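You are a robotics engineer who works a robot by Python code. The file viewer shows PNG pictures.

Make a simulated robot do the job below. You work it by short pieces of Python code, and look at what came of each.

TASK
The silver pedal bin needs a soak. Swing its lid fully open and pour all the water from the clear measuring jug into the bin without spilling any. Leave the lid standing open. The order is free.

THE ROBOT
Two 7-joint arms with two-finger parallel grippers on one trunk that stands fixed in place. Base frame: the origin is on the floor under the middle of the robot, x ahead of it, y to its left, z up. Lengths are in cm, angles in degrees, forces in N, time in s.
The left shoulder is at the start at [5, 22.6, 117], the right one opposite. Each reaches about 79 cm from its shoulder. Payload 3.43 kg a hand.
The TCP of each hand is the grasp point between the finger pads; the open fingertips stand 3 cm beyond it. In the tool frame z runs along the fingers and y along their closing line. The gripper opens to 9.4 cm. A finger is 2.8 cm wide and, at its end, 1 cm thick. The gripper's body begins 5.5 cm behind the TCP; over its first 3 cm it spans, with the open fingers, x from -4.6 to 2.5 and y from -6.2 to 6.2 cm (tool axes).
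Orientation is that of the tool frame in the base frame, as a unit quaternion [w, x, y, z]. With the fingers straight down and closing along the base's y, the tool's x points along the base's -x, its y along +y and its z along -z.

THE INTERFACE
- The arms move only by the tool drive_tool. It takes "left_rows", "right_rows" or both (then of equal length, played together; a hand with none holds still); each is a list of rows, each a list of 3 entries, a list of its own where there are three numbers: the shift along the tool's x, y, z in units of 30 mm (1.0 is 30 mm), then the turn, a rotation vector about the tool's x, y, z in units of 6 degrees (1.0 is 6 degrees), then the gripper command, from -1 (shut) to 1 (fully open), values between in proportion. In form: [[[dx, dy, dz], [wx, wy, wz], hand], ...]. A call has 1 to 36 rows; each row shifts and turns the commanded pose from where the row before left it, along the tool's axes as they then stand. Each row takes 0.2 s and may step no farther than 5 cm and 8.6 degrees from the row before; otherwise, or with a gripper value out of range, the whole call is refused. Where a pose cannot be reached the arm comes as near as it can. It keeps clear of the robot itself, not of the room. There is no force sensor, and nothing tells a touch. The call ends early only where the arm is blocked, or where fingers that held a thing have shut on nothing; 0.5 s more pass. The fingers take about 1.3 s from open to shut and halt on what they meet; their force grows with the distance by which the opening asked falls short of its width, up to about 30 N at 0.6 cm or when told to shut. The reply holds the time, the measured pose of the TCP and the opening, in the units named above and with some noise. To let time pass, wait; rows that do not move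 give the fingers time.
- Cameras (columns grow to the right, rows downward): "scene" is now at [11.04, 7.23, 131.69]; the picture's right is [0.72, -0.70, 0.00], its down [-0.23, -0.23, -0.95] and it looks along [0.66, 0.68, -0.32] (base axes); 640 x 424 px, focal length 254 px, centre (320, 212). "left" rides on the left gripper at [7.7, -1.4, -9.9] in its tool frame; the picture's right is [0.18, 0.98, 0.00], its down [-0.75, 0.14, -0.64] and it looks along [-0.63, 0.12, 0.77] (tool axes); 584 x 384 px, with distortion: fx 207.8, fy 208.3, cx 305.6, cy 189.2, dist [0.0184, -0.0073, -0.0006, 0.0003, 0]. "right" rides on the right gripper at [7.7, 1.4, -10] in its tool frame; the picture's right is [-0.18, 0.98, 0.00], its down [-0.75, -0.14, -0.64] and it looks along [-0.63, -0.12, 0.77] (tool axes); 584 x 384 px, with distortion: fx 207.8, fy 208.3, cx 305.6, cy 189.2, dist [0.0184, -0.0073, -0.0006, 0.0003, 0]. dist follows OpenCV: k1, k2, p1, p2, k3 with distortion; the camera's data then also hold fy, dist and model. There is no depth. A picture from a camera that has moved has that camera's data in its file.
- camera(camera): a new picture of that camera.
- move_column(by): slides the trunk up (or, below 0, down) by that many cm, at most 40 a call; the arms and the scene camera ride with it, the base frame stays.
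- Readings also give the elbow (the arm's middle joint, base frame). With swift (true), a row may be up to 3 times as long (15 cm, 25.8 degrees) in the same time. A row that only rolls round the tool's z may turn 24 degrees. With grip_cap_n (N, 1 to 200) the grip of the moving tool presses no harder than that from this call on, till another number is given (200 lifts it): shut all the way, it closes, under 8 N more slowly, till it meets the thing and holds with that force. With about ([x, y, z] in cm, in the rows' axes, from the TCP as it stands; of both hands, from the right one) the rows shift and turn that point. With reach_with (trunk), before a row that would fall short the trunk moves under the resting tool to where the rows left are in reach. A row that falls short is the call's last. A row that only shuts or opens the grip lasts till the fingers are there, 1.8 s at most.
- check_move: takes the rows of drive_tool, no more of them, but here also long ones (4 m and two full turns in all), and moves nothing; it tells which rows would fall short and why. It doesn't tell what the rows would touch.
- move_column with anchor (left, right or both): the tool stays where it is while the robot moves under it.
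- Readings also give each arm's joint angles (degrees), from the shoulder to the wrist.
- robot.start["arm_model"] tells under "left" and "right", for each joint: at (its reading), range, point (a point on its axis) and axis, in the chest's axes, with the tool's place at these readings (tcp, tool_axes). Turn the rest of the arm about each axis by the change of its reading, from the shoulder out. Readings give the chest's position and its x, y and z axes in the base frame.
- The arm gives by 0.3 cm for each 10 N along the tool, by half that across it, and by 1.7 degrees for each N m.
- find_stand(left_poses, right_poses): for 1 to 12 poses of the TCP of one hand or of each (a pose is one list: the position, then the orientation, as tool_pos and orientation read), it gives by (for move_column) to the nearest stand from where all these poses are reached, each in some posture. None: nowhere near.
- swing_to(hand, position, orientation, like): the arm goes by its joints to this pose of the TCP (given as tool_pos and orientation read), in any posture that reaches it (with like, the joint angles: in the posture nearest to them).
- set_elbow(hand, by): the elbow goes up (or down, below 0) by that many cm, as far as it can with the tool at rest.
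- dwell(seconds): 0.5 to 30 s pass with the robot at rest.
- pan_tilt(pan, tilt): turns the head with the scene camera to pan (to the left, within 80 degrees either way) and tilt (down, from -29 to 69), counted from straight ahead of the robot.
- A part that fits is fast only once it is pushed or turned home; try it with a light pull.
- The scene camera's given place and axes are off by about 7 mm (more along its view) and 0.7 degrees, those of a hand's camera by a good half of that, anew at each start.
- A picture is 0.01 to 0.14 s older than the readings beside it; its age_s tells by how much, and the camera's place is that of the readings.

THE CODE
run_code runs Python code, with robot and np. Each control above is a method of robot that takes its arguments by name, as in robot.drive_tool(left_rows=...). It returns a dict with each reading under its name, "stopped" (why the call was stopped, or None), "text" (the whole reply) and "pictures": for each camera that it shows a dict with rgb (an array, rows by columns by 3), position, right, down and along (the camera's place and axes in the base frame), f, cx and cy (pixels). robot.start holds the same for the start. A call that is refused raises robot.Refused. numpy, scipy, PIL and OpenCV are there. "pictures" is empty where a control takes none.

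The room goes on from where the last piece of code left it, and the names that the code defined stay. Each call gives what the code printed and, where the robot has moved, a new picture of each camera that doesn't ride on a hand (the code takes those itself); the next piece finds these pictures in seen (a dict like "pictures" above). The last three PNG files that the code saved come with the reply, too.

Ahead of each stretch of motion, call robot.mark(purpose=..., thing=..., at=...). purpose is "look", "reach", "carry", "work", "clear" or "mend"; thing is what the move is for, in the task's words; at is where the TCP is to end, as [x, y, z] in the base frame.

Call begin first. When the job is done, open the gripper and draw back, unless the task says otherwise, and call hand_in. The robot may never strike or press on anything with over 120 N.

Request:
begin()

```text
The code runs in /workdir/runs/start0.
time_s: 0.0
left_tool_pos: [13.14, 47.28, 128.72]
left_orientation: [0.0, 0.0, 1.0, 0.0]
left_finger_gap: 9.4
left_joint angles: [124.9, 3.1, 48.6, 103.2, 43.3, 112.0, 50.6]
left_elbow: [28.98, 25.69, 135.31]
right_tool_pos: [48.36, -22.63, 113.32]
right_orientation: [0.0, 0.0, 1.0, 0.0]
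right_finger_gap: 9.4
right_joint angles: [101.7, 42.3, -78.3, 87.5, -81.7, 109.7, -132.5]
right_elbow: [28.42, -41.61, 122.27]
trunk travel left (down, up): [-19.8, 6.9]
chest position: [0.01, -0.07, 117.05]
chest axes: [[1.0, 0.0, 0.0], [0.0, 1.0, 0.0], [0.0, 0.0, 1.0]]
head pan, tilt: [45.7, 18.9]
at 0 s; pictures: scene
```

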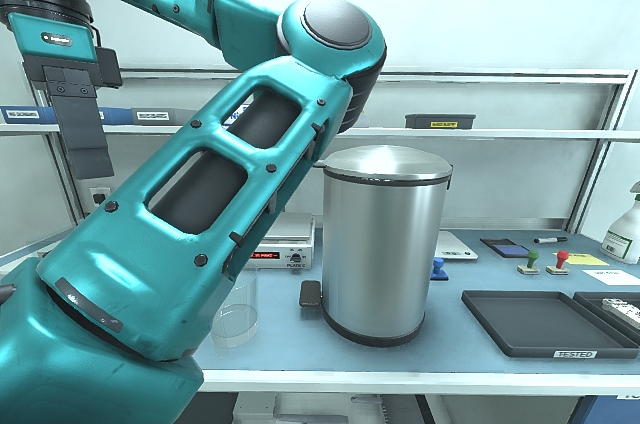

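```python
import cv2, json
from PIL import Image
print(robot.start.keys())
print(robot.start['text'])
print(json.dumps(robot.start['arm_model'],default=str))
def save(p,name,s=2):
    im=Image.fromarray(p['rgb']); im=im.resize((int(im.width*s),int(im.height*s)),Image.LANCZOS); im.save(name)
P0={}
for c in ['scene','left','right']:
    r=robot.camera(camera=c); P0[c]=r['pictures'][c]; save(P0[c],c+'.png')
    print({k:v for k,v in P0[c].items() if k!='rgb'})
```

```text
dict_keys(['stopped', 'text', 'time_s', 'left_tool_pos', 'left_orientation', 'left_finger_gap', 'left_joint angles', 'left_elbow', 'right_tool_pos', 'right_orientation', 'right_finger_gap', 'right_joint angles', 'right_elbow', 'trunk travel left (down, up)', 'chest position', 'chest axes', 'head pan, tilt', 'pictures', 'arm_model'])
time_s: 0.0
left_tool_pos: [13.14, 47.28, 128.72]
left_orientation: [0.0, 0.0, 1.0, 0.0]
left_finger_gap: 9.4
left_joint angles: [124.9, 3.1, 48.6, 103.2, 43.3, 112.0, 50.6]
left_elbow: [28.98, 25.69, 135.31]
right_tool_pos: [48.36, -22.63, 113.32]
right_orientation: [0.0, 0.0, 1.0, 0.0]
right_finger_gap: 9.4
right_joint angles: [101.7, 42.3, -78.3, 87.5, -81.7, 109.7, -132.5]
right_elbow: [28.42, -41.61, 122.27]
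trunk travel left (down, up): [-19.8, 6.9]
chest position: [0.01, -0.07, 117.05]
chest axes: [[1.0, 0.0, 0.0], [0.0, 1.0, 0.0], [0.0, 0.0, 1.0]]
head pan, tilt: [45.7, 18.9]
{"left": {"at": [124.85, 3.11, 48.61, 103.2, 43.34, 112.02, 50.65], "range": [[-66.0, 170.0], [-23.0, 147.0], [-147.0, 147.0], [2.0, 144.0], [-164.0, 164.0], [-115.0, 115.0], [-172.0, 172.0]], "point": [[5.0, 16.12, 0.0], [5.0, 22.56, 0.0], [12.47, 23.06, 5.2], [29.07, 25.71, 18.37], [24.95, 32.9, 23.25], [13.2, 47.23, 30.76], [13.2, 47.23, 25.26]], "axis": [[0.0, -1.0, 0.0], [-0.5715, 0.0, 0.8206], [-0.8194, -0.0543, -0.5706], [-0.3993, -0.6603, 0.6361], [0.5876, -0.7169, -0.3753], [-0.7734, -0.6339, -0.0001], [0.0002, -0.0004, 1.0]], "slides": [false, false, false, false, false, false, false], "tcp": [13.2, 47.24, 11.76], "tool_axes": [[-1.0, 0.0002, 0.0002], [0.0002, 1.0, 0.0004], [-0.0002, 0.0004, -1.0]]}, "right": {"at": [101.67, 42.31, -78.33, 87.47, -81.74, 109.72, -132.48], "range": [[-66.0, 170.0], [-23.0, 147.0], [-147.0, 147.0], [2.0, 144.0], [-164.0, 164.0], [-115.0, 115.0], [-172.0, 172.0]], "point": [[5.0, -16.12, 0.0], [5.0, -22.56, 0.0], [11.6, -28.7, 1.36], [28.21, -41.56, 5.21], [35.59, -36.45, 8.65], [48.31, -22.58, 15.4], [48.31, -22.58, 9.9]], "axis": [[0.0, -1.0, 0.0], [0.2022, 0.0, -0.9793], [0.7242, -0.6732, 0.1495], [-0.3313, -0.1495, 0.9316], [0.6362, 0.6937, 0.3376], [-0.7371, 0.6758, 0.0005], [-0.0002, 0.0005, -1.0]], "slides": [false, false, false, false, false, false, false], "tcp": [48.31, -22.57, -3.6], "tool_axes": [[-1.0, 0.0006, 0.0002], [0.0006, 1.0, 0.0005], [-0.0002, 0.0005, -1.0]]}}
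{'position': array([ 11.04,   7.23, 131.69]), 'right': array([ 0.7162, -0.6979,  0.    ]), 'down': array([-0.226 , -0.232 , -0.9461]), 'along': array([ 0.6602,  0.6776, -0.3239]), 'f': 253.6, 'cx': 320.0, 'cy': 212.0, 'age_s': 0.045}
{'position': array([  5.45,  45.86, 138.64]), 'right': array([-1.866e-01,  9.824e-01, -5.000e-04]), 'down': array([0.754 , 0.1435, 0.641 ]), 'along': array([ 0.6299,  0.1193, -0.7675]), 'f': 207.8, 'cx': 305.6, 'cy': 189.2, 'fy': 208.3, 'dist': array([ 0.0184, -0.0073, -0.0006,  0.0003,  0.    ]), 'model': 'radial', 'age_s': 0.048}
{'position': array([ 40.68, -21.  , 123.43]), 'right': array([1.857e-01, 9.826e-01, 5.000e-04]), 'down': array([ 0.7536, -0.1428,  0.6416]), 'along': array([ 0.6305, -0.1187, -0.7671]), 'f': 207.8, 'cx': 305.6, 'cy': 189.2, 'fy': 208.3, 'dist': array([ 0.0184, -0.0073, -0.0006,  0.0003,  0.    ]), 'model': 'radial', 'age_s': 0.05}
at 0 s; pictures: scene.png, left.png, right.png
```

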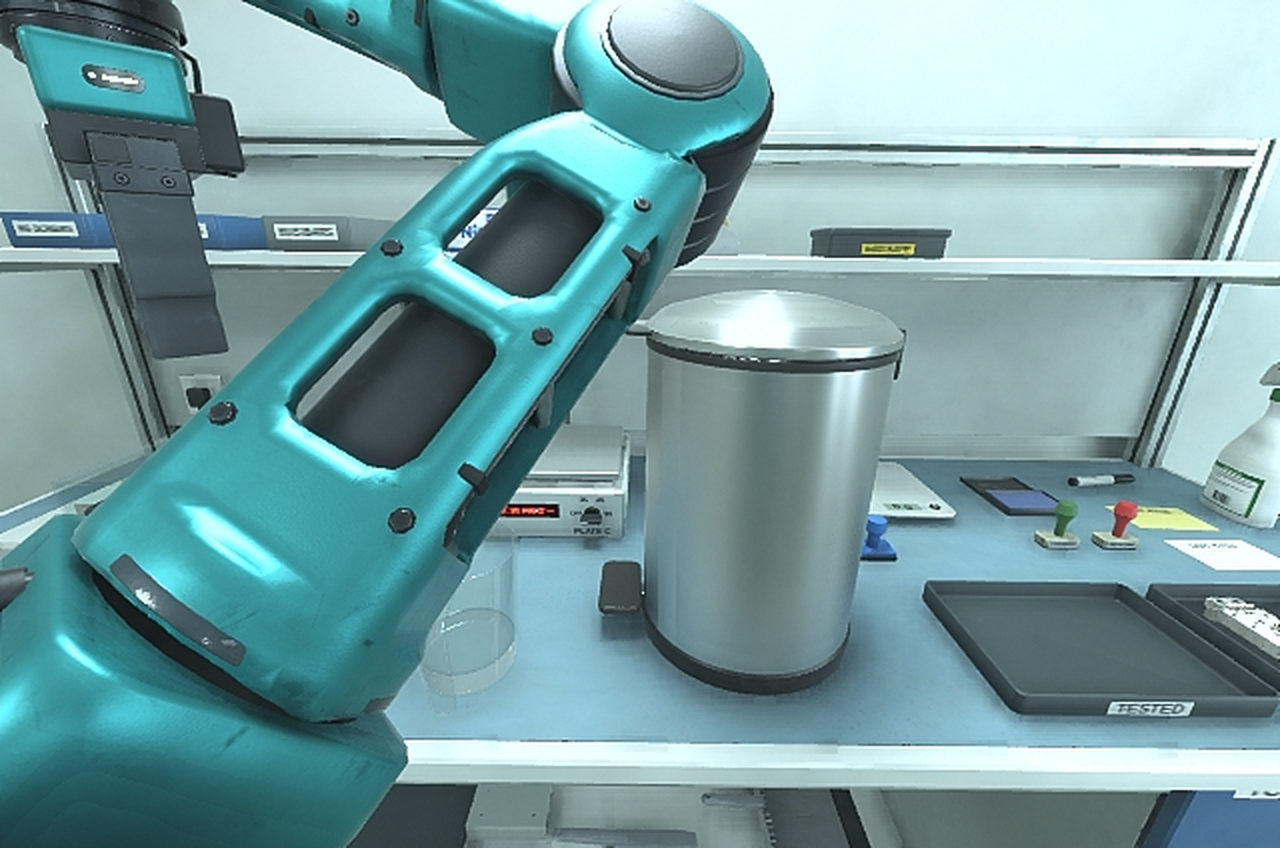

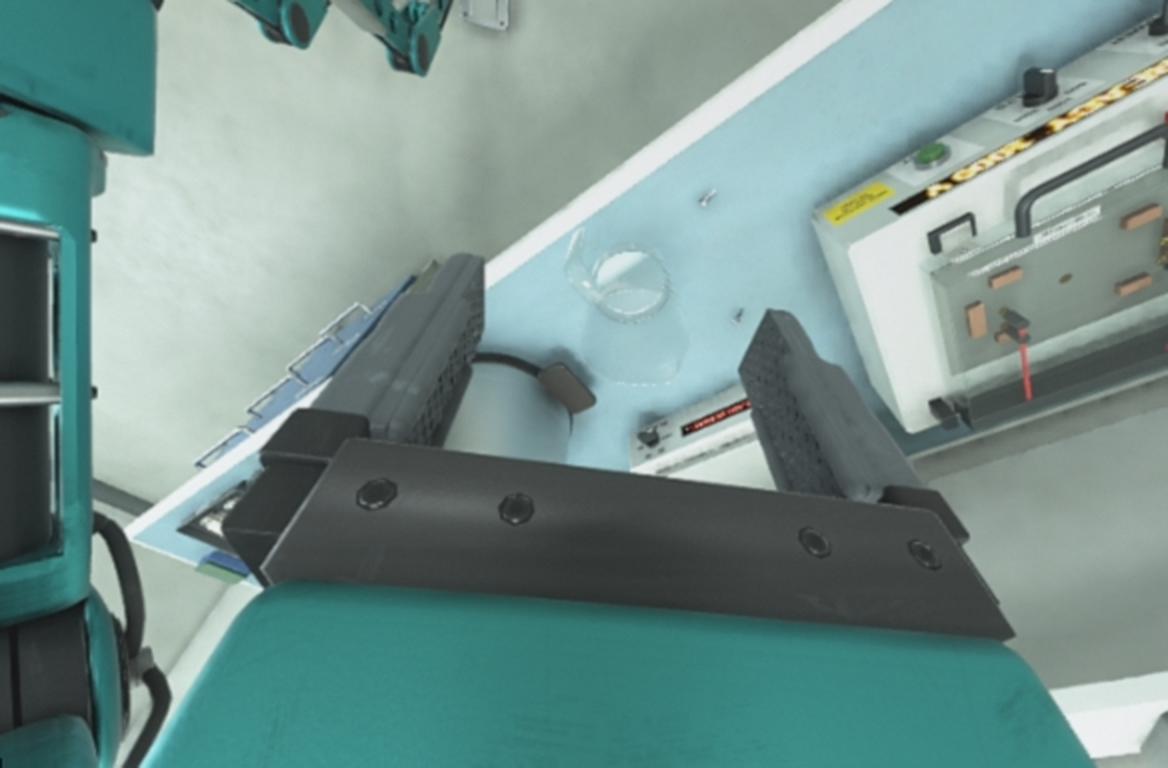

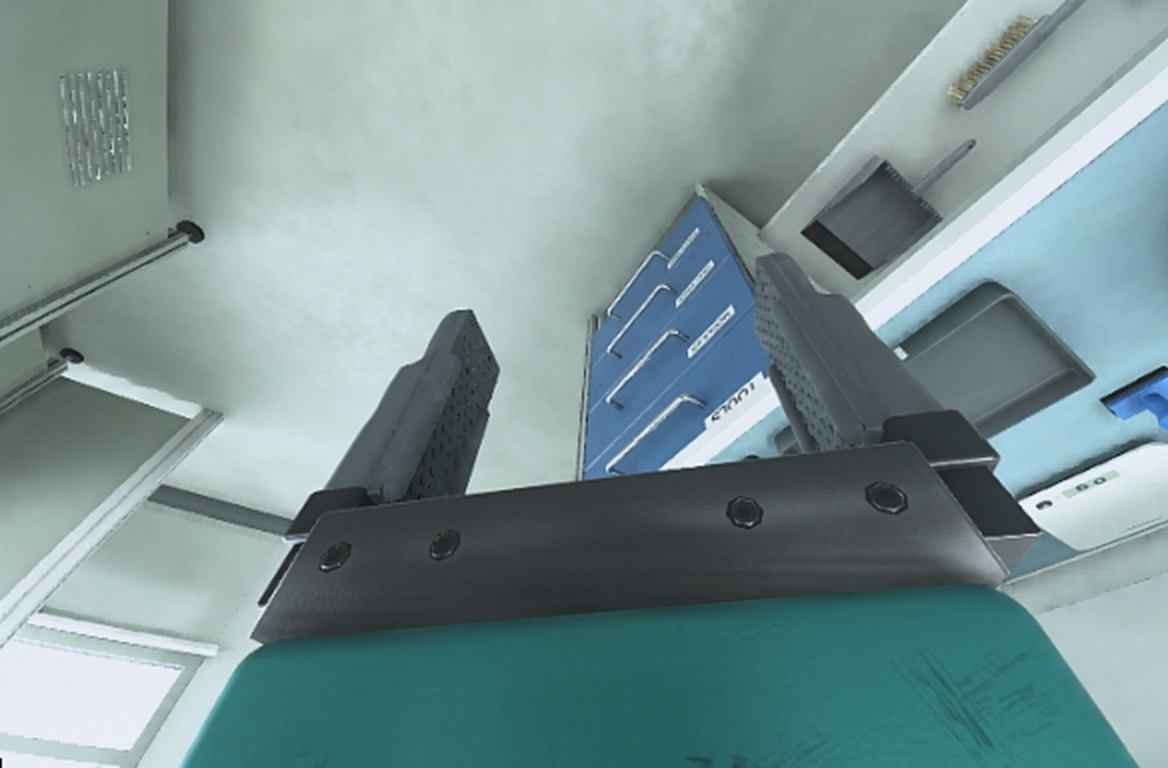

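```python
from scipy.spatial.transform import Rotation as R
from scipy.optimize import least_squares
np.set_printoptions(precision=2,suppress=True,linewidth=150)
def Kd(p):
    K=np.array([[p['f'],0,p['cx']],[0,p.get('fy',p['f']),p['cy']],[0,0,1.]]); return K,np.array(p.get('dist',np.zeros(5)),float)
def ray(p,u,v):
    K,d=Kd(p); x,y=cv2.undistortPoints(np.array([[[u,v]]],float),K,d)[0,0]
    r=p['right']*x+p['down']*y+p['along']; return np.array(p['position'],float),r/np.linalg.norm(r)
def proj(p,X):
    X=np.atleast_2d(np.array(X,float))-p['position']; C=np.stack([X@p['right'],X@p['down'],X@p['along']],1)
    K,d=Kd(p); return cv2.projectPoints(C,np.zeros(3),np.zeros(3),K,d)[0][:,0]
def onz(p,u,v,z):
    o,r=ray(p,u,v); return o+r*(z-o[2])/r[2]
def tri(*obs):
    A=np.zeros((3,3));b=np.zeros(3);rs=[ray(*o) for o in obs]
    for o,r in rs:
        M=np.eye(3)-np.outer(r,r);A+=M;b+=M@o
    X=np.linalg.solve(A,b); return X,[round(float(np.linalg.norm(np.cross(X-o,r))),2) for o,r in rs]
def crop(p,box,name,s=6,grid=10,enh=False,pts=None):
    x0,y0,x1,y1=box; a=p['rgb'][y0:y1,x0:x1].copy()
    if enh:
        a=a.astype(float); lo,hi=np.percentile(a,1,axis=(0,1)),np.percentile(a,99.5,axis=(0,1))
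        if enh is not True: lo,hi=enh
        a=np.clip((a-lo)/(hi-lo)*255,0,255).astype(np.uint8)
    a=cv2.resize(a,None,fx=s,fy=s,interpolation=cv2.INTER_CUBIC)
    if grid:
        for x in range(-(-x0//grid)*grid,x1,grid):
            X=int((x-x0+.5)*s); cv2.line(a,(X,0),(X,8),(255,0,0),1); cv2.putText(a,str(x),(X-10,20),0,0.35,(255,0,0),1)
        for y in range(-(-y0//grid)*grid,y1,grid):
            Y=int((y-y0+.5)*s); cv2.line(a,(0,Y),(8,Y),(255,0,0),1); cv2.putText(a,str(y),(10,Y+4),0,0.35,(255,0,0),1)
    if pts is not None:
        for u,v in proj(p,pts):
            if abs(u)<5000 and abs(v)<5000: cv2.circle(a,(int((u-x0+.5)*s),int((v-y0+.5)*s)),1,(255,0,255),-1)
    Image.fromarray(a).save(name)
crop(P0['scene'],(290,130,470,360),'a.png',5)
crop(P0['scene'],(190,250,330,370),'b.png',8)
crop(P0['left'],(230,90,390,240),'c.png',7)
```

```text
at 0 s; pictures: a.png, b.png, c.png
```

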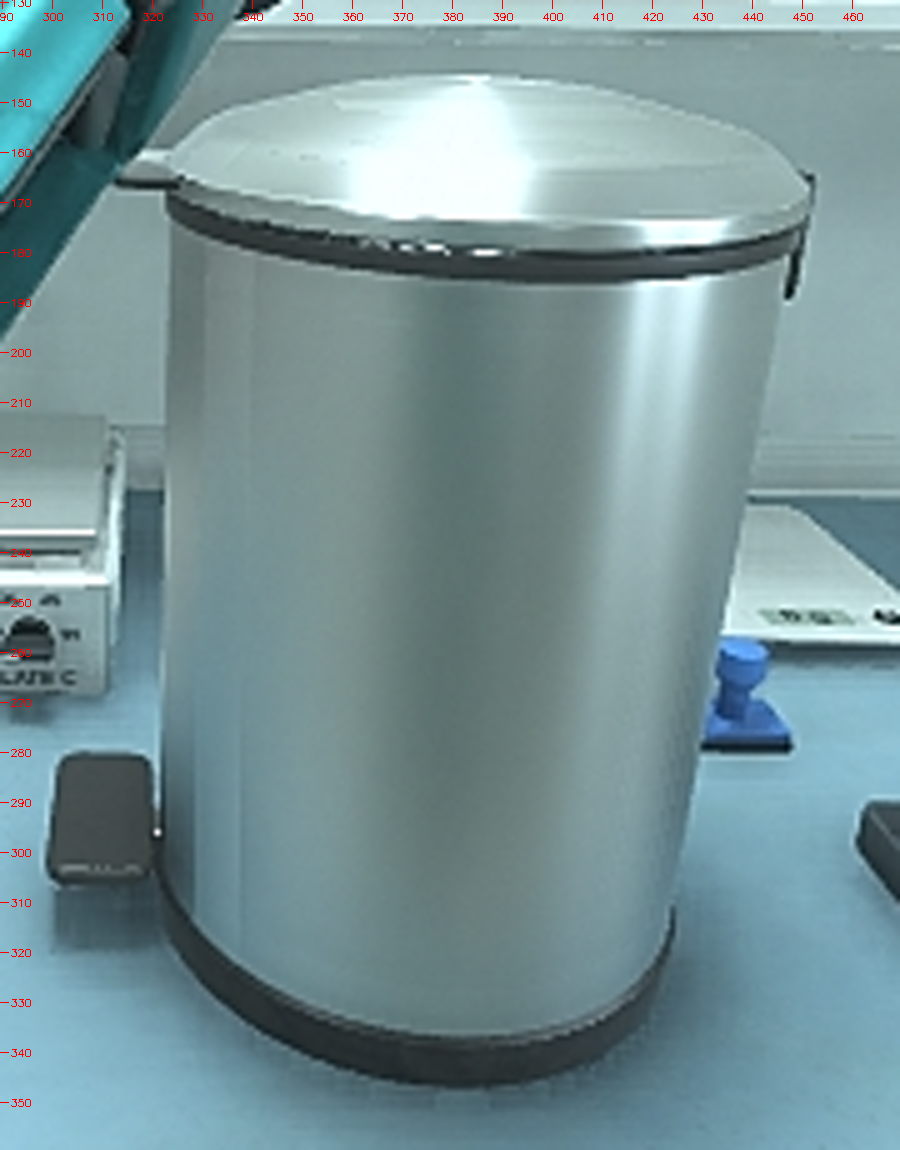

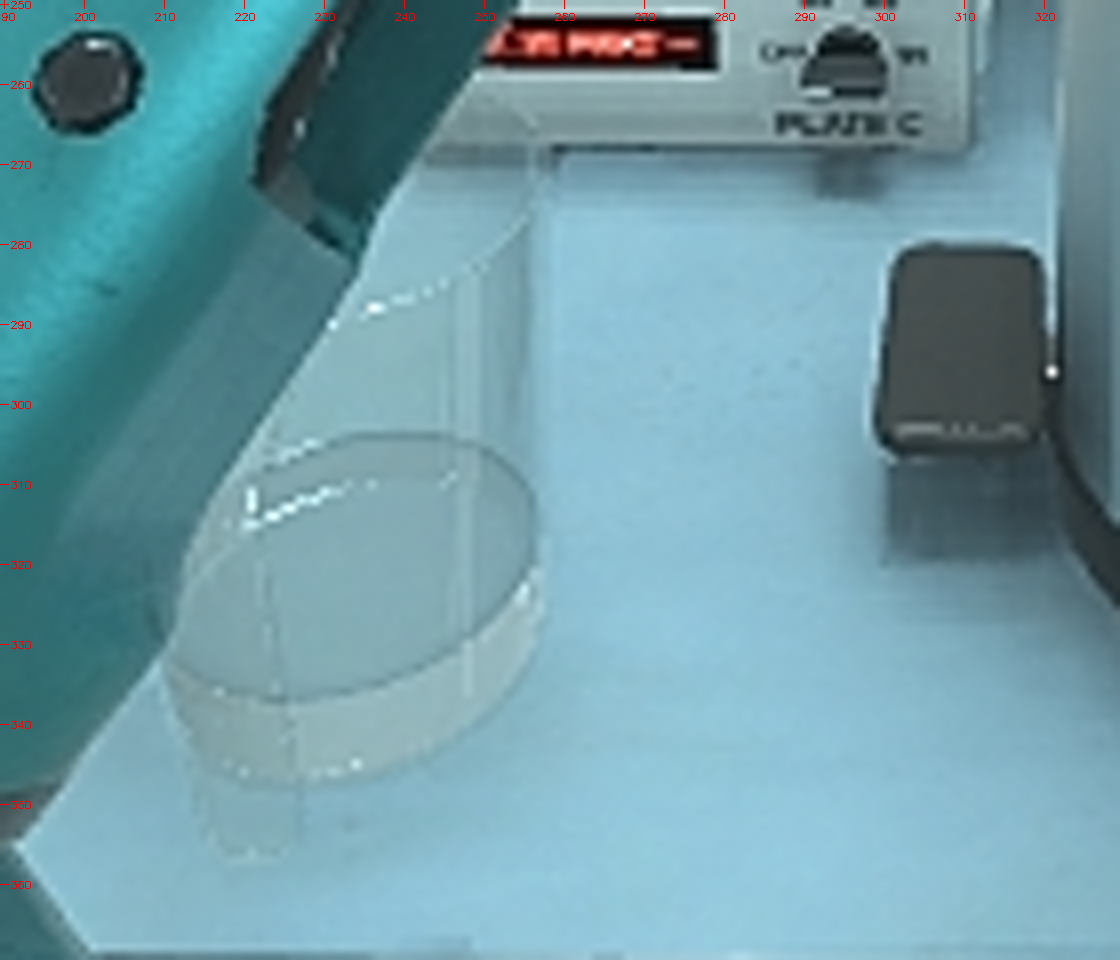

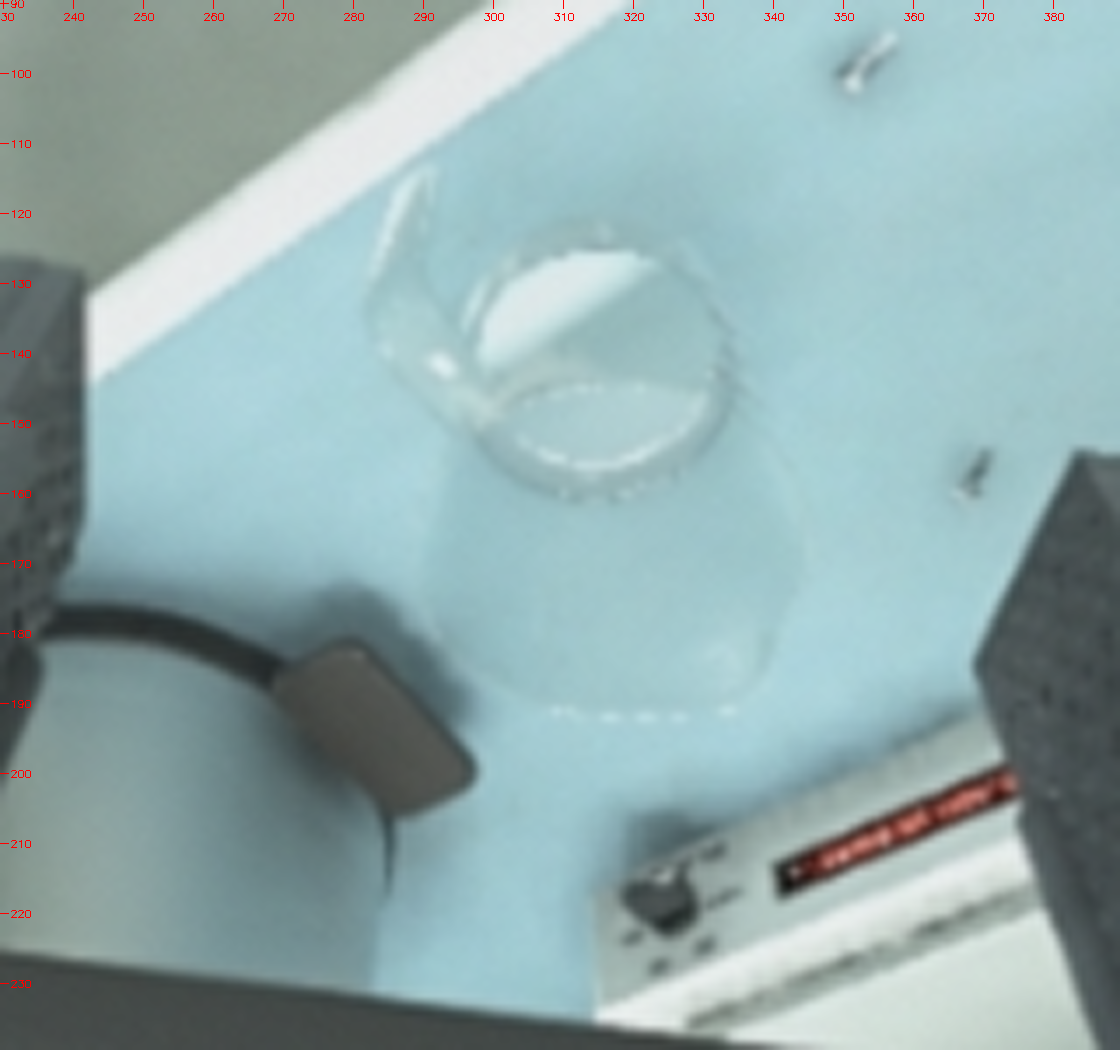

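```python
S,L,Rr=P0['scene'],P0['left'],P0['right']
for n,a,b in [('ped fl',(301,280),(299,200.5)),('ped fr',(320,280),(285.5,207.5)),('ped nl',(298.5,304),(280,179.5)),('ped nr',(320,304),(267.5,187)),('disp b',(279,258),(340,213.5)),('disp t',(279,251.5),(342,218)),('water c',(233.5,320),(315,141.5)),('handle bot',(221,357),(290,114))]:
    print(n,*tri((S,*a),(L,*b)))
print('tray nl',*tri((S,509,348),(Rr,497,141)))
print('tray fl',*tri((S,462,291),(Rr,547,189)))
for z in [84,85,86,87,88]:
    print(z,[onz(S,u,v,z) for u,v in [(205,369),(600,374)]],[onz(L,u,v,z) for u,v in [(243,144),(318,90)]],[onz(Rr,u,v,z) for u,v in [(436,165),(583,51)]])
```

```text
ped fl [47.5  51.82 93.12] [0.0, 0.0]
ped fr [51.   48.21 93.24] [0.03, 0.03]
ped nl [41.21 45.38 92.64] [0.09, 0.09]
ped nr [44.91 42.13 92.35] [0.17, 0.17]
disp b [50.24 65.37 93.28] [0.13, 0.13]
disp t [50.58 65.85 95.03] [0.05, 0.05]
water c [28.78 52.65 91.26] [0.04, 0.04]
handle bot [22.98 45.56 91.2 ] [0.16, 0.16]
tray nl [63.84  8.71 90.33] [0.39, 0.39]
tray fl [76.05 21.32 91.19] [0.07, 0.07]
84 [array([21.29, 51.82, 84.  ]), array([78.17, -5.16, 84.  ])] [array([36.98, 33.38, 84.  ]), array([18.78, 51.45, 84.  ])] [array([71.61,  2.93, 84.  ]), array([53.32, 21.38, 84.  ])]
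85 [array([21.08, 50.88, 85.  ]), array([76.76, -4.9 , 85.  ])] [array([36.4, 33.6, 85. ]), array([18.54, 51.35, 85.  ])] [array([70.83,  2.32, 85.  ]), array([53.  , 20.31, 85.  ])]
86 [array([20.86, 49.95, 86.  ]), array([75.35, -4.64, 86.  ])] [array([35.83, 33.83, 86.  ]), array([18.29, 51.24, 86.  ])] [array([70.04,  1.71, 86.  ]), array([52.68, 19.23, 86.  ])]
87 [array([20.65, 49.01, 87.  ]), array([73.94, -4.38, 87.  ])] [array([35.25, 34.06, 87.  ]), array([18.05, 51.14, 87.  ])] [array([69.26,  1.11, 87.  ]), array([52.36, 18.16, 87.  ])]
88 [array([20.43, 48.08, 88.  ]), array([72.54, -4.12, 88.  ])] [array([34.67, 34.29, 88.  ]), array([17.81, 51.04, 88.  ])] [array([68.47,  0.5 , 88.  ]), array([52.04, 17.08, 88.  ])]
at 0 s; pictures: none, as the robot has not moved
```

```python
def circ(c,r,n=120): 
    t=np.linspace(0,2*np.pi,n,endpoint=False); return np.stack([c[0]+r*np.cos(t),c[1]+r*np.sin(t),np.full(n,c[2])],1)
def cres(obs,x,y,z,r): return [np.linalg.norm(onz(p,u,v,z)[:2]-[x,y])-r for p,u,v in obs]
def sil(obs,x,y,r):
    out=[]
    for p,u,v in obs:
        o,d=ray(p,u,v); d=d[:2]/np.linalg.norm(d[:2]); w=np.array([x,y])-o[:2]; out.append(abs(w[0]*d[1]-w[1]*d[0])-r)
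    return out
foot=[(S,324,318),(S,335,331),(S,350,340),(S,365,344.5),(S,383,346.5),(S,400,344),(S,414,337),(S,422,327),(L,237,176),(L,246,175.5),(L,257,177.5),(L,268,182.5)]
body=[(S,322.5,190),(S,321.8,250),(S,445,190),(S,437,235),(S,428,288),(L,284.5,220),(L,283,230)]
band=[(S,324,175),(S,340,180),(S,360,183.5),(S,385,186),(S,410,186.5),(S,430,185),(S,445,181)]
def f(q):
    x,y,z,r,rb,zt=q
    return cres(foot,x,y,z,r)+sil(body,x,y,rb)+[0.3*e for e in cres(band,x,y,zt,r)]+[(r-rb-0.2)]
s=least_squares(f,[57,38,88,10,10,120]); print(s.x,np.abs(s.fun).max())
wat=[(S,210,331),(S,216,336),(S,226,337),(S,240,334),(S,250,328),(S,256.5,317),(S,253,308),(S,242,303.5),(S,230,305),(L,297.5,140),(L,303,130),(L,315,125.3),(L,326,129),(L,331,140),(L,326,151.5),(L,314,156.5),(L,303,152.5)]
s=least_squares(lambda q:cres(wat,*q),[29,52,91,4]); print('water',s.x,np.abs(s.fun).max())
rim=[(S,232,289),(S,243,285.5),(S,252,279),(S,257,271),(S,255,264.5),(S,249,261.5),(L,290,173),(L,295,184),(L,308,191),(L,344,168),(L,341,156),(L,331,146),(L,316,145),(L,303,148)]
s=least_squares(lambda q:cres(rim,*q),[29,52,101,5]); print('rim',s.x,s.fun)
crop(L,(270,100,360,200),'c.png',11,enh=(np.array([140,180,185]),np.array([185,220,228])))
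crop(S,(195,250,275,365),'b.png',9,enh=(np.array([110,150,150]),np.array([175,215,228])))
```

```text
[ 57.16  36.21  88.59  12.53  12.35 122.31] 0.17891712887391975
water [28.71 52.39 91.68  4.6 ] 0.6031812321389554
rim [ 29.15  52.65 102.92   5.76] [ 0.02  0.1  -0.11 -0.11 -0.04 -0.18 -0.15  0.2   0.3  -0.09 -0.03  0.25 -0.12 -0.05]
at 0 s; pictures: c.png, b.png
```

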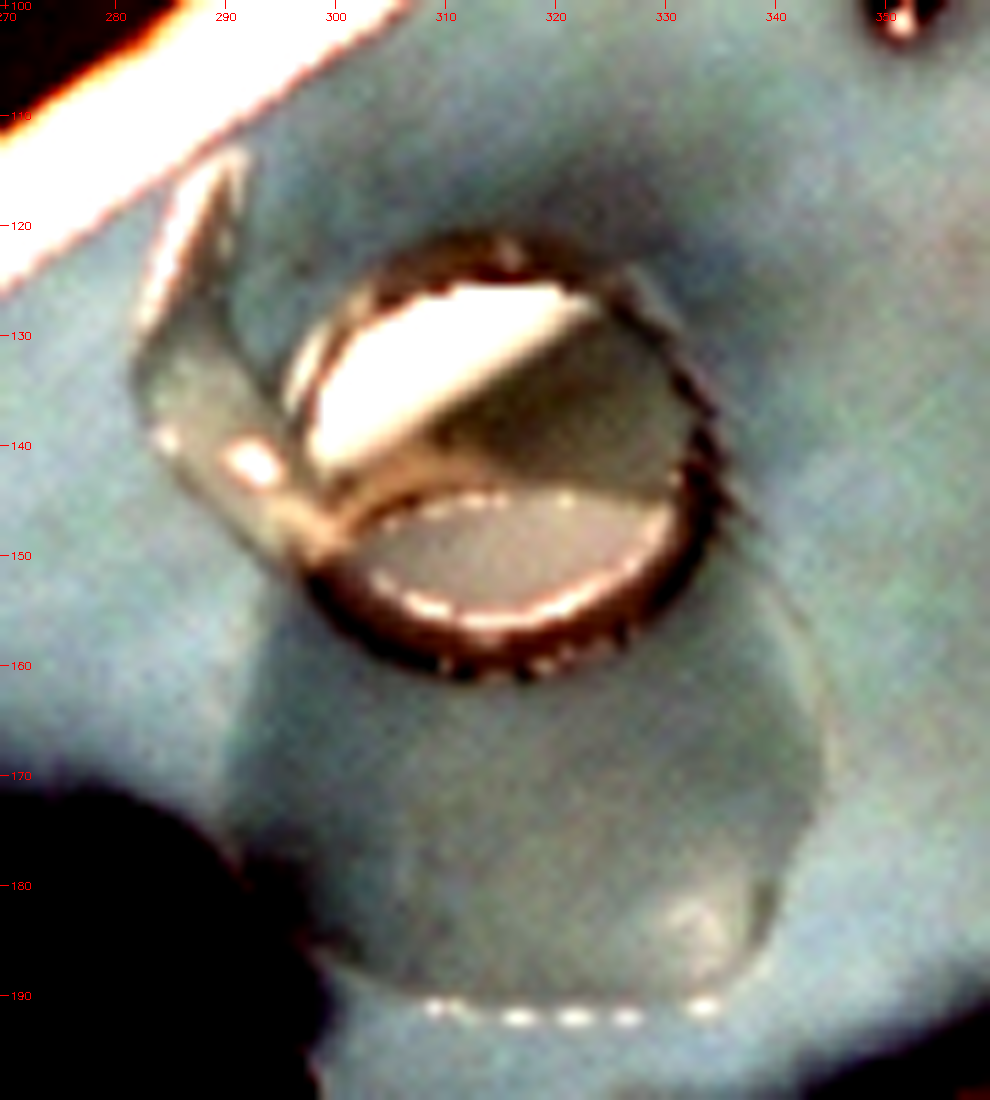

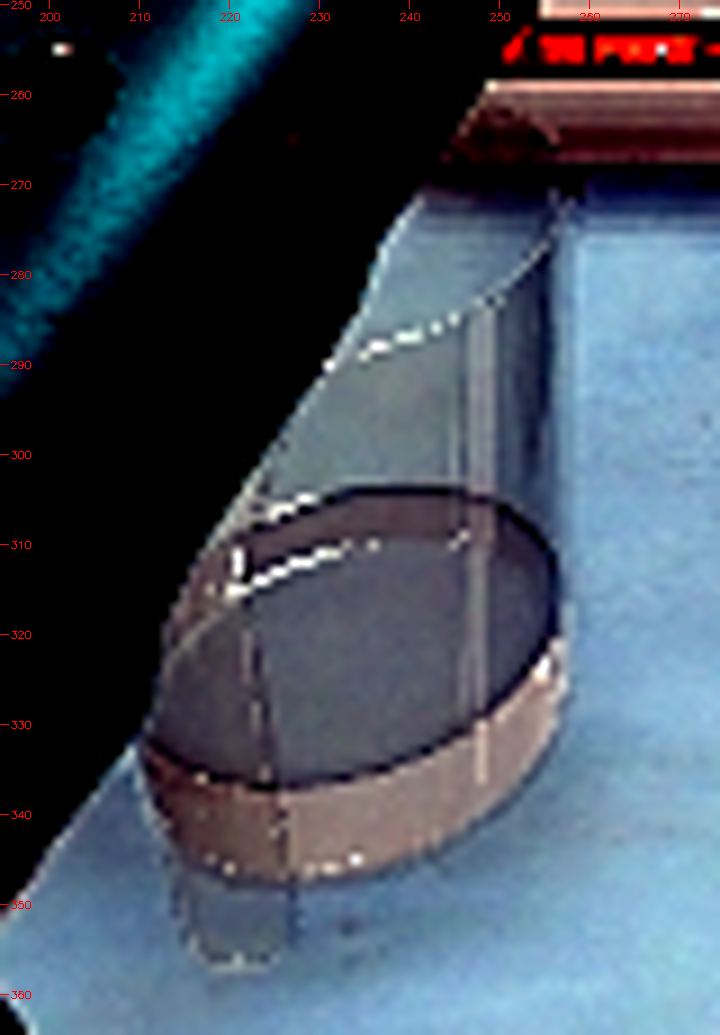

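```python
AM=robot.start['arm_model']['left']
AT=np.array(AM['at']);RG=np.array(AM['range']);PT=np.array(AM['point']);AX=np.array(AM['axis']);AX/=np.linalg.norm(AX,axis=1)[:,None]
def rot(a,deg):
    a=np.array(a,float);a=a/np.linalg.norm(a);t=np.radians(deg);K=np.array([[0,-a[2],a[1]],[a[2],0,-a[0]],[-a[1],a[0],0]]);return np.eye(3)+np.sin(t)*K+(1-np.cos(t))*K@K
def fk(q,cz):
    M=np.eye(3);t=np.array([0,0,cz],float);pts=[]
    for i in range(7):
        pts.append(M@PT[i]+t);Ri=rot(AX[i],q[i]-AT[i]);t=t+M@(PT[i]-Ri@PT[i]);M=M@Ri
    return M@np.array(AM['tcp'])+t,M@np.array(AM['tool_axes']).T,np.array(pts)
def ik(p,M,cz,q0,w=0.002,mid=0.3):
    c=RG.mean(1);h=(RG[:,1]-RG[:,0])/2
    def f(q):
        a,B,_=fk(q,cz);return np.r_[a-p,20*R.from_matrix(B@M.T).as_rotvec(),w*(q-q0),mid*((q-c)/h)**3]
    s=least_squares(f,np.clip(q0,RG[:,0]+.1,RG[:,1]-.1),bounds=(RG[:,0],RG[:,1]),max_nfev=60);return s.x,np.linalg.norm(s.fun[:6])
def ikall(p,M,cz,n=14):
    rng=np.random.default_rng(0);out=[]
    for k in range(n):
        q,e=ik(p,M,cz,rng.uniform(RG[:,0],RG[:,1]),w=0)
        if e<0.15 and all(np.abs(q-o).max()>15 for o in out): out.append(q)
    return out
Z=np.array([0,0,1.])
def hv(h,el=0): h,el=np.radians([h,el]);return np.array([np.cos(h)*np.cos(el),np.sin(h)*np.cos(el),np.sin(el)])
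def frame(z,x): z=z/np.linalg.norm(z);x=x-z*(x@z);x=x/np.linalg.norm(x);return np.stack([x,np.cross(z,x),z],1)
def quat(M): q=R.from_matrix(M).as_quat();return [float(q[3]),*map(float,q[:3])]
def mat(q): return R.from_quat([*q[1:],q[0]]).as_matrix()
BC=np.array([57.16,36.21,0]);F=hv(135.8);B=hv(45.8)
def onplane(p,u,v,P,n):
    o,d=ray(p,u,v);return o+d*((P-o)@n)/(d@n)
def bf(X): X=np.array(X)-BC;return np.array([X@F,X@B,X[2]])
for n,u,v,off in [('tab near tip',312.5,165.5,-2.5),('tab near root',325,166,-2.5),('tab far',318,159.5,2.5),('hinge top',452,164.5,-3),('hinge bot',448,189,-3)]:
    print(n,bf(onplane(S,u,v,BC+B*off,B)))
def oncyl(p,u,v,c,r):
    o,d=ray(p,u,v);w=o[:2]-c[:2];a=d[:2]@d[:2];b=w@d[:2];t=(-b-np.sqrt(b*b-a*(w@w-r*r)))/a;return o+t*d
for v in [186,180.5,173.5]: print(v,bf(oncyl(S,390,v,BC,12.53)))
H=BC-F*13.0+Z*124.3
def show(n,p,M,cz):
    print(n,p)
    for q in ikall(p,M,cz): print('    ',q.round(0),'elbow',fk(q,cz)[2][3].round(0))
p0=BC+F*14.6-B*1.5+Z*124
for ang,yaw in [(0,20),(50,35),(90,50),(105,55)]:
    Q=rot(B,ang); M=Q@frame(hv(yaw),F); show(f'lid {ang}',H+Q@(p0-H),M,123.9)
JC=np.array([29,52.6,88.6]);sp=hv(50);G=JC-sp*9.3+Z*8
for psi in [0,25]:
    show(f'B {psi}',G,frame(hv(-40,-psi),Z),123.9); show(f'C {psi}',G,frame(hv(140,-psi),Z),123.9)
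```

```text
tab near tip [ 14.3   -2.5  124.15]
tab near root [ 11.82  -2.5  124.05]
tab far [ 13.24   2.5  124.68]
hinge top [-13.02  -3.   124.41]
hinge bot [-13.04  -3.   119.5 ]
186 [  1.41 -12.45 122.31]
180.5 [  1.49 -12.44 123.22]
173.5 [  1.59 -12.43 124.35]
lid 0 [ 45.65  45.31 124.  ]
     [  17.   22.   30.  132. -163.   66.   93.] elbow [15. 35. 98.]
     [ 20.  17.  32. 132.  17. -68. -93.] elbow [16. 32. 98.]
     [  0.  49.  25. 132.  14. -58. -53.] elbow [  7.  46. 105.]
     [ 51. 102. -55. 132.  -3. -52.  10.] elbow [  2.  53. 128.]
lid 50 [ 52.55  38.6  145.25]
     [ 131.   55.  -96.  101. -143.   92.  109.] elbow [ 19.  46. 136.]
     [  77.   20.   -9.  101.  -19. -102. -127.] elbow [ 33.  32. 119.]
     [ -24.  132.   49.  101. -130.   80.  121.] elbow [ 15.  44. 143.]
     [-25. 131.  52. 101.  49. -81. -60.] elbow [ 15.  45. 142.]
     [ 78.  -6.  13. 101. 138.  88.  31.] elbow [ 35.  20. 119.]
lid 90 [ 65.22  26.28 151.9 ]
     [ 93.  -6. -11.  55. 126.  75.  33.] elbow [ 35.  19. 127.]
     [ 132.   14. -117.   55. -141.   81.   78.] elbow [ 28.  28. 143.]
     [ 100.    8.  -44.   55.  -24.  -85. -134.] elbow [ 35.  26. 131.]
     [ 116.   16.  -83.   55.   10.  -87. -116.] elbow [ 32.  29. 137.]
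lid 105 [ 70.35  21.29 151.04]
     [101. -11. -15.  30. 120.  65.  36.] elbow [ 34.  17. 131.]
     [ 100.  -12.  -10.   30.  -64.  -64. -144.] elbow [ 34.  16. 131.]
     [ 122.   -1. -120.   30. -143.   70.   62.] elbow [ 31.  20. 139.]
     [ 102.   -8.  -25.   30.  -50.  -67. -142.] elbow [ 34.  18. 132.]
     [ 111.   -0.  -73.   30.   -6.  -73. -130.] elbow [ 33.  21. 135.]
     [ 127.  -23.  143.   29.  134.  -47. -116.] elbow [ 29.  12. 140.]
B 0 [23.02 45.48 96.6 ]
     [  13.   97.  -95.   91.   49.   87. -171.] elbow [  4.  53. 125.]
     [-36.  22.  53.  91. -49.  87. -96.] elbow [-10.  35. 101.]
     [  -6.   97.  -79.   91. -129.  -89.    8.] elbow [  6.  53. 126.]
     [ 146.   81.  126.   91. -125.  -93.    5.] elbow [  8.  53. 126.]
     [-31.  19.  57.  91. 125. -92.  88.] elbow [-9. 34. 99.]
     [ 115.  132. -147.   91.   -6.   70. -128.] elbow [-12.  46. 114.]
C 0 [23.02 45.48 96.6 ]
     [ 13. -13.  35.  94.  70. 104.  83.] elbow [13. 17. 95.]
     [  12.  -12.   34.   94. -109. -106.  -97.] elbow [13. 17. 95.]
     [ 88. -12. 147.  94. 156. -71. -27.] elbow [ 35.  18. 121.]
B 25 [23.02 45.48 96.6 ]
     [  64.  117. -120.  106.   12.   49. -141.] elbow [ -7.  50. 128.]
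     [-39.  23.  59. 106. -71.  86. -79.] elbow [-11.  36. 102.]
C 25 [23.02 45.48 96.6 ]
     [ 96. -19. 137. 108.   1.  45. 129.] elbow [ 34.  14. 126.]
     [  16.  -15.   37.  108.  -91. -105. -106.] elbow [15. 16. 96.]
     [103. -11. 147. 108. 163. -46. -36.] elbow [ 35.  18. 129.]
     [  95.   64. -136.  108.   85. -115.    6.] elbow [ 19.  49. 124.]
at 0 s; pictures: none, as the robot has not moved
```

```python
from scipy.spatial.transform import Slerp
last=robot.start
def cur(): return np.array(last['left_tool_pos'],float),mat(last['left_orientation'])
def gcmd(gap): return float(np.clip(gap/9.4*2-1,-1,1))
def rows_of(poses,start=None):
    p,M=start or cur();rows=[]
    for q,N,g in poses:
        rows.append([list(map(float,M.T@(q-p)/3)),list(map(float,np.degrees(R.from_matrix(M.T@N).as_rotvec())/6)),gcmd(g)]);p,M=q,N
    return rows
def steps(rows): return round(max(np.linalg.norm(r[0])*3 for r in rows),2),round(max(np.linalg.norm(r[1])*6 for r in rows),2),len(rows)
def slerp(A,Bm,t): return A@R.from_rotvec(R.from_matrix(A.T@Bm).as_rotvec()*t).as_matrix()
def ease(n,a=0.25,b=0.25):
    t=(np.arange(n)+.5)/n;v=np.minimum(1,np.minimum(t/a if a else 1,(1-t)/b if b else 1))*np.ones(n);return np.cumsum(v)/v.sum()
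def bez(P,t):
    P=[np.array(x,float) for x in P]
    while len(P)>1:P=[a*(1-t)+b*t for a,b in zip(P,P[1:])]
    return P[0]
def follow(poses,q,cz,every=3):
    q=np.array(q,float)
    for i,(p,M,g) in enumerate(poses):
        q,e=ik(p,M,cz,q,w=0.006)
        if i%every==0 or i==len(poses)-1 or e>.2: print(i,p.round(1),q.round(0),round(e,2),fk(q,cz)[2][3].round(0))
    return q
zl=hv(20)
def lidM(a): 
    n=rot(B,a)@Z; return frame(zl,np.cross(n,zl))
def lidpose(a,H=H,c0=BC+F*13.0+B*0+Z*124.2,ct=np.array([-1.4,0,3.0])):
    M=lidM(a);return H+rot(B,a)@(c0-H)-M@ct,M
print(lidM(0),lidpose(0)[0])
pre=lidpose(0)[0]+F*4.5-B*3.0
p,M=cur()
app=[(bez([p,pre],t),slerp(M,lidM(0),t),9.4-6*t) for t in ease(20)]
arc=[(*lidpose(a),2.5) for a in range(0,111,10)]
print(steps(rows_of(app)))
print(robot.check_move(left_rows=rows_of(app+arc))['text'])
q=follow(app,AT,117.05)
for cz in [117.05,123.9]:
    print(cz);q=follow([app[-1]]+arc,[20,25,30,132,17,-68,-93],cz,2)
```

```text
[[-0.34  0.    0.94]
 [ 0.94 -0.    0.34]
 [ 0.    1.    0.  ]] [ 44.54  45.56 124.2 ]
(np.float64(1.77), np.float64(7.28), 20)
left hand would fall short: row 21, 22 (row 21: joint 2, 5 at its end (1 is at the shoulder); short by 3.7 cm and 0.0 degrees; another posture of the arm reaches the last pose; with reach_with the robot looks for a place from which the rows are in reach)
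0 [ 13.3  47.3 128.7] [129.  -0.  53. 104.  41. 108.  54.] 0.0 [ 28.  24. 137.]
3 [ 15.9  47.2 128.2] [131.  -8.  57. 109.  47. 101.  55.] 0.0 [ 27.  20. 138.]
6 [ 21.   47.1 127.4] [124. -14.  54. 119.  65.  98.  46.] 0.0 [ 29.  17. 135.]
9 [ 26.2  46.9 126.5] [113. -17.  51. 129.  90.  99.  34.] 0.01 [ 32.  15. 130.]
12 [ 31.4  46.8 125.6] [102. -18.  54. 138. 118. 101.  26.] 0.01 [ 33.  15. 124.]
15 [ 36.4  46.6 124.7] [ 95. -20.  65. 140. 150. 101.  17.] 0.01 [ 34.  14. 120.]
18 [ 39.1  46.6 124.2] [100. -21.  79. 139. 163.  98.   3.] 0.01 [ 34.  13. 122.]
19 [ 39.2  46.5 124.2] [104. -22.  83. 138. 162.  97.  -2.] 0.01 [ 33.  13. 124.]
117.05
0 [ 39.2  46.5 124.2] [ 23.  34.  39. 138.  29. -84. -83.] 0.01 [16. 41. 95.]
2 [ 44.8  45.3 128.9] [ 36.  46.  20. 128.  24. -82. -80.] 0.0 [ 19.  45. 101.]
4 [ 47.1  43.  137.9] [ 65.  56.  -6. 117.  28. -87. -89.] 0.01 [ 22.  48. 112.]
6 [ 51.3  38.7 145.2] [  92.   48.  -29.  101.   25.  -88. -107.] 0.0 [ 26.  45. 119.]
8 [ 57.   32.9 150. ] [ 108.   37.  -48.   82.   23.  -83. -122.] 0.0 [ 28.  40. 126.]
10 [ 63.6  26.2 151.7] [ 117.   24.  -63.   61.   24.  -73. -137.] 0.01 [ 30.  33. 131.]
12 [ 70.1  19.5 150.1] [ 121.    6.  -76.   33.   28.  -60. -154.] 0.02 [ 31.  24. 133.]
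123.9
0 [ 39.2  46.5 124.2] [ 10.  22.  43. 141.  28. -71. -90.] 0.01 [11. 35. 97.]
2 [ 44.8  45.3 128.9] [ 22.  34.  27. 132.  20. -74. -87.] 0.0 [ 16.  40. 102.]
4 [ 47.1  43.  137.9] [ 44.  51.   7. 125.  22. -82. -90.] 0.01 [ 20.  46. 112.]
6 [ 51.3  38.7 145.2] [  74.   50.  -20.  112.   21.  -87. -104.] 0.01 [ 25.  45. 120.]
8 [ 57.   32.9 150. ] [  93.   41.  -40.   95.   18.  -85. -119.] 0.0 [ 29.  41. 127.]
10 [ 63.6  26.2 151.7] [ 106.   30.  -58.   77.   18.  -77. -132.] 0.0 [ 31.  36. 132.]
12 [ 70.1  19.5 150.1] [ 112.   16.  -74.   55.   20.  -67. -144.] 0.01 [ 32.  29. 135.]
at 0 s; pictures: scene
```

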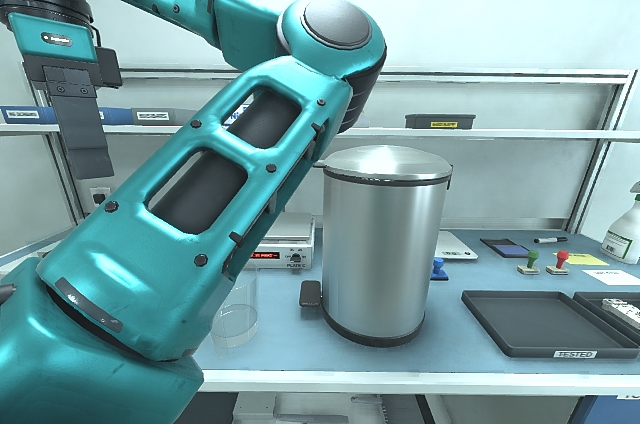

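```python
def ik_el(p,M,cz,q0,ez):
    def f(q):
        a,Bm,pts=fk(q,cz);return np.r_[a-p,20*R.from_matrix(Bm@M.T).as_rotvec(),0.3*(pts[3][2]-ez),0.001*(q-q0)]
    s=least_squares(f,np.clip(q0,RG[:,0]+.1,RG[:,1]-.1),bounds=(RG[:,0],RG[:,1]));return s.x,np.linalg.norm(s.fun[:6])
def jl(q0,q1,cz,n=8):
    a=fk(q0,cz)[0];b=fk(q1,cz)[0]
    for t in np.linspace(0,1,n+1):
        p,M,pts=fk(q0+(q1-q0)*t,cz);s=np.clip((p-a)@(b-a)/((b-a)@(b-a)),0,1)
        print('   ',p.round(0),'z',M[:,2].round(1),'dev',round(np.linalg.norm(p-a-s*(b-a))),'el',pts[3].round(0),'wr',pts[5].round(0),'binr',round(np.linalg.norm((p-BC)[:2])))
cz=123.9
for ez in [110,116,122]:
  for seed in [[20,70,10,135,10,-60,-40],[20,70,10,135,-150,60,140]]:
    q,e=ik_el(pre,lidM(0),cz,np.array(seed,float),ez);print(ez,q.round(0),round(e,2))
    if e<.1: jl(AT,q,cz)
```

```text
110 [-34.  55.  53. 141.  18. -51. -40.] 0.0
    [ 13.  47. 136.] z [-0.  0. -1.] dev 0 el [ 29.  26. 142.] wr [ 13.  47. 155.] binr 45
    [  8.  51. 132.] z [-0.5  0.1 -0.8] dev 7 el [ 33.  29. 133.] wr [ 18.  49. 148.] binr 52
    [  3.  53. 135.] z [-0.9  0.1 -0.4] dev 12 el [ 34.  32. 123.] wr [ 20.  50. 142.] binr 57
    [  2.  53. 142.] z [-1.   0.1  0.3] dev 14 el [ 30.  36. 114.] wr [ 21.  50. 137.] binr 57
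    [  8.  51. 149.] z [-0.6  0.1  0.8] dev 14 el [ 24.  39. 107.] wr [ 20.  50. 134.] binr 51
    [ 19.  49. 150.] z [-0.1  0.1  1. ] dev 16 el [ 16.  42. 103.] wr [ 20.  48. 131.] binr 41
    [ 30.  48. 146.] z [0.5 0.1 0.9] dev 16 el [  8.  44. 103.] wr [ 20.  46. 130.] binr 30
    [ 37.  47. 136.] z [0.9 0.2 0.5] dev 10 el [  1.  46. 105.] wr [ 21.  43. 127.] binr 23
    [ 39.  47. 124.] z [ 0.9  0.3 -0. ] dev 0 el [ -3.  48. 110.] wr [ 21.  40. 124.] binr 21
110 [ -34.   55.   53.  141. -162.   51.  140.] 0.0
    [ 13.  47. 136.] z [-0.  0. -1.] dev 0 el [ 29.  26. 142.] wr [ 13.  47. 155.] binr 45
    [  7.  43. 134.] z [-0.6 -0.3 -0.7] dev 8 el [ 33.  29. 133.] wr [ 18.  49. 148.] binr 51
    [  7.  37. 139.] z [-0.7 -0.7 -0.1] dev 12 el [ 34.  32. 123.] wr [ 20.  50. 142.] binr 50
    [ 15.  34. 144.] z [-0.3 -0.9  0.4] dev 16 el [ 30.  36. 114.] wr [ 21.  50. 137.] binr 43
    [ 26.  34. 143.] z [ 0.3 -0.8  0.5] dev 18 el [ 24.  39. 107.] wr [ 20.  50. 134.] binr 31
    [ 35.  38. 137.] z [ 0.8 -0.5  0.3] dev 13 el [ 16.  42. 103.] wr [ 20.  48. 131.] binr 22
    [ 39.  44. 130.] z [ 1.  -0.1  0. ] dev 6 el [  8.  44. 103.] wr [ 20.  46. 130.] binr 20
    [ 39.  47. 126.] z [ 1.   0.2 -0.1] dev 2 el [  1.  46. 105.] wr [ 21.  43. 127.] binr 21
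    [ 39.  47. 124.] z [ 0.9  0.3 -0. ] dev 0 el [ -3.  48. 110.] wr [ 21.  40. 124.] binr 21
116 [-55.  62.  66. 141.  11. -47. -23.] 0.0
    [ 13.  47. 136.] z [-0.  0. -1.] dev 0 el [ 29.  26. 142.] wr [ 13.  47. 155.] binr 45
    [  8.  51. 131.] z [-0.6  0.1 -0.8] dev 8 el [ 34.  30. 131.] wr [ 19.  50. 147.] binr 52
    [  2.  53. 134.] z [-1.   0.  -0.3] dev 12 el [ 33.  33. 120.] wr [ 21.  52. 139.] binr 57
    [  2.  52. 141.] z [-0.9  0.   0.4] dev 13 el [ 28.  37. 110.] wr [ 20.  52. 134.] binr 57
    [  8.  51. 148.] z [-0.5 -0.   0.8] dev 13 el [ 20.  40. 104.] wr [ 18.  51. 131.] binr 51
    [ 19.  50. 149.] z [0.1 0.  1. ] dev 15 el [ 11.  43. 102.] wr [ 18.  50. 130.] binr 41
    [ 29.  48. 145.] z [0.6 0.1 0.8] dev 15 el [  2.  46. 105.] wr [ 18.  47. 129.] binr 30
    [ 37.  47. 135.] z [0.9 0.2 0.4] dev 9 el [ -3.  48. 110.] wr [ 20.  44. 128.] binr 23
    [ 39.  47. 124.] z [ 0.9  0.3 -0. ] dev 0 el [ -5.  50. 116.] wr [ 21.  40. 124.] binr 21
116 [ -52.   61.   65.  140. -164.   48.  153.] 0.47
122 [-66.  64.  73. 141.   8. -47. -15.] 0.19
122 [ -66.   64.   77.  140. -164.   47.  159.] 1.0
at 0 s; pictures: none, as the robot has not moved
```

```python
JUGP=np.vstack([circ([29,52.6,z],5.9,16) for z in (92,98,103)]+[[[23,45.5,z] for z in (92,97,102)]])
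def segd(P,a,b):
    t=np.clip((P-a)@(b-a)/((b-a)@(b-a)),0,1);return np.linalg.norm(P-a-t[:,None]*(b-a),axis=1).min()
BINP=np.vstack([circ([57.16,36.21,z],12.6,40) for z in (95,105,115,120,124.5)]+[[BC+F*14.4+B*b+Z*124.2 for b in (-2.5,0,2.5)]])
def clear(q,cz):
    p,M,pts=fk(q,cz);sh,el,wr=pts[1],pts[3],pts[5];cam=p+M@[7.7,-1.4,-9.9]
    segs=[(sh,el,5.5),(el,wr,5),(wr,p-M[:,2]*7,6),(p-M[:,2]*7,p+M[:,2]*2,2),(cam,wr,3.2),(p+M@[0,5.5,2],p+M@[0,-5.5,2],1.8)]
    HEAD=np.array([[4,2,cz+z] for z in (5,10,15,20)])
    return [min(segd(P,a,b)-r for a,b,r in segs) for P in (JUGP,BINP)]+[min(segd(HEAD,a,b)-r-10 for a,b,r in segs[1:])]
def pathclear(q0,q1,cz): return np.min([clear(q0+(q1-q0)*t,cz) for t in np.linspace(0,1,25)],0)
for P_ in [[41,46,130],[42,46,134],[43,45,136]]:
  for ez in [116,121,126]:
    for seed in [[20,70,10,135,10,-60,-40],[110,100,-100,135,10,-60,-20]]:
        q,e=ik_el(np.array(P_,float),lidM(0),cz,np.array(seed,float),ez)
        if e<.1: print(P_,ez,q.round(0),pathclear(AT,q,cz))
print(robot.check_move(left_rows=rows_of(app[:5])))
print([onz(L,u,v,z) for u,v,z in [(407,108,95),(583,5,95),(455,216,105)]])
```

```text
[41, 46, 130] 116 [-37.  69.  63. 137.  26. -57. -34.] [ 0.77  1.35 19.54]
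[41, 46, 130] 116 [ 143.  111. -117.  137.   26.  -57.  -34.] [18.66  1.35  6.73]
[41, 46, 130] 121 [-66.  72.  86. 137.  23. -53. -23.] [ 0.55  1.34 19.54]
[41, 46, 130] 121 [112. 108. -93. 137.  23. -53. -22.] [21.26  1.35  7.9 ]
[41, 46, 130] 126 [ 81. 110. -68. 137.  18. -49.  -9.] [19.76  1.35 10.23]
[42, 46, 134] 116 [-14.  72.  49. 133.  33. -64. -42.] [ 2.63  3.19 19.54]
[42, 46, 134] 116 [ 166.  108. -131.  133.   33.  -64.  -42.] [17.29  3.19  8.28]
[42, 46, 134] 121 [-55.  77.  84. 133.  32. -58. -30.] [ 0.99  3.19 19.54]
[42, 46, 134] 121 [125. 103. -96. 133.  32. -58. -30.] [21.82  3.19 10.1 ]
[42, 46, 134] 126 [ 81. 105. -58. 133.  29. -52. -19.] [19.51  3.19 14.2 ]
[43, 45, 136] 116 [  9.  72.  31. 131.  33. -70. -45.] [ 5.21  4.62 19.54]
[43, 45, 136] 121 [-31.  81.  65. 131.  34. -63. -34.] [ 2.82  4.62 19.54]
[43, 45, 136] 121 [ 148.   99. -115.  131.   34.  -63.  -33.] [20.6   4.62  8.71]
[43, 45, 136] 126 [ 78. 101. -51. 131.  33. -57. -22.] [18.93  4.62 16.59]
{'stopped': None, 'text': 'every row is in reach', 'every row is in reach': '', 'pictures': {}}
[array([16.09, 69.05, 95.  ]), array([-3.83, 88.47, 95.  ]), array([ 34.55,  86.98, 105.  ])]
at 0 s; pictures: scene
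```

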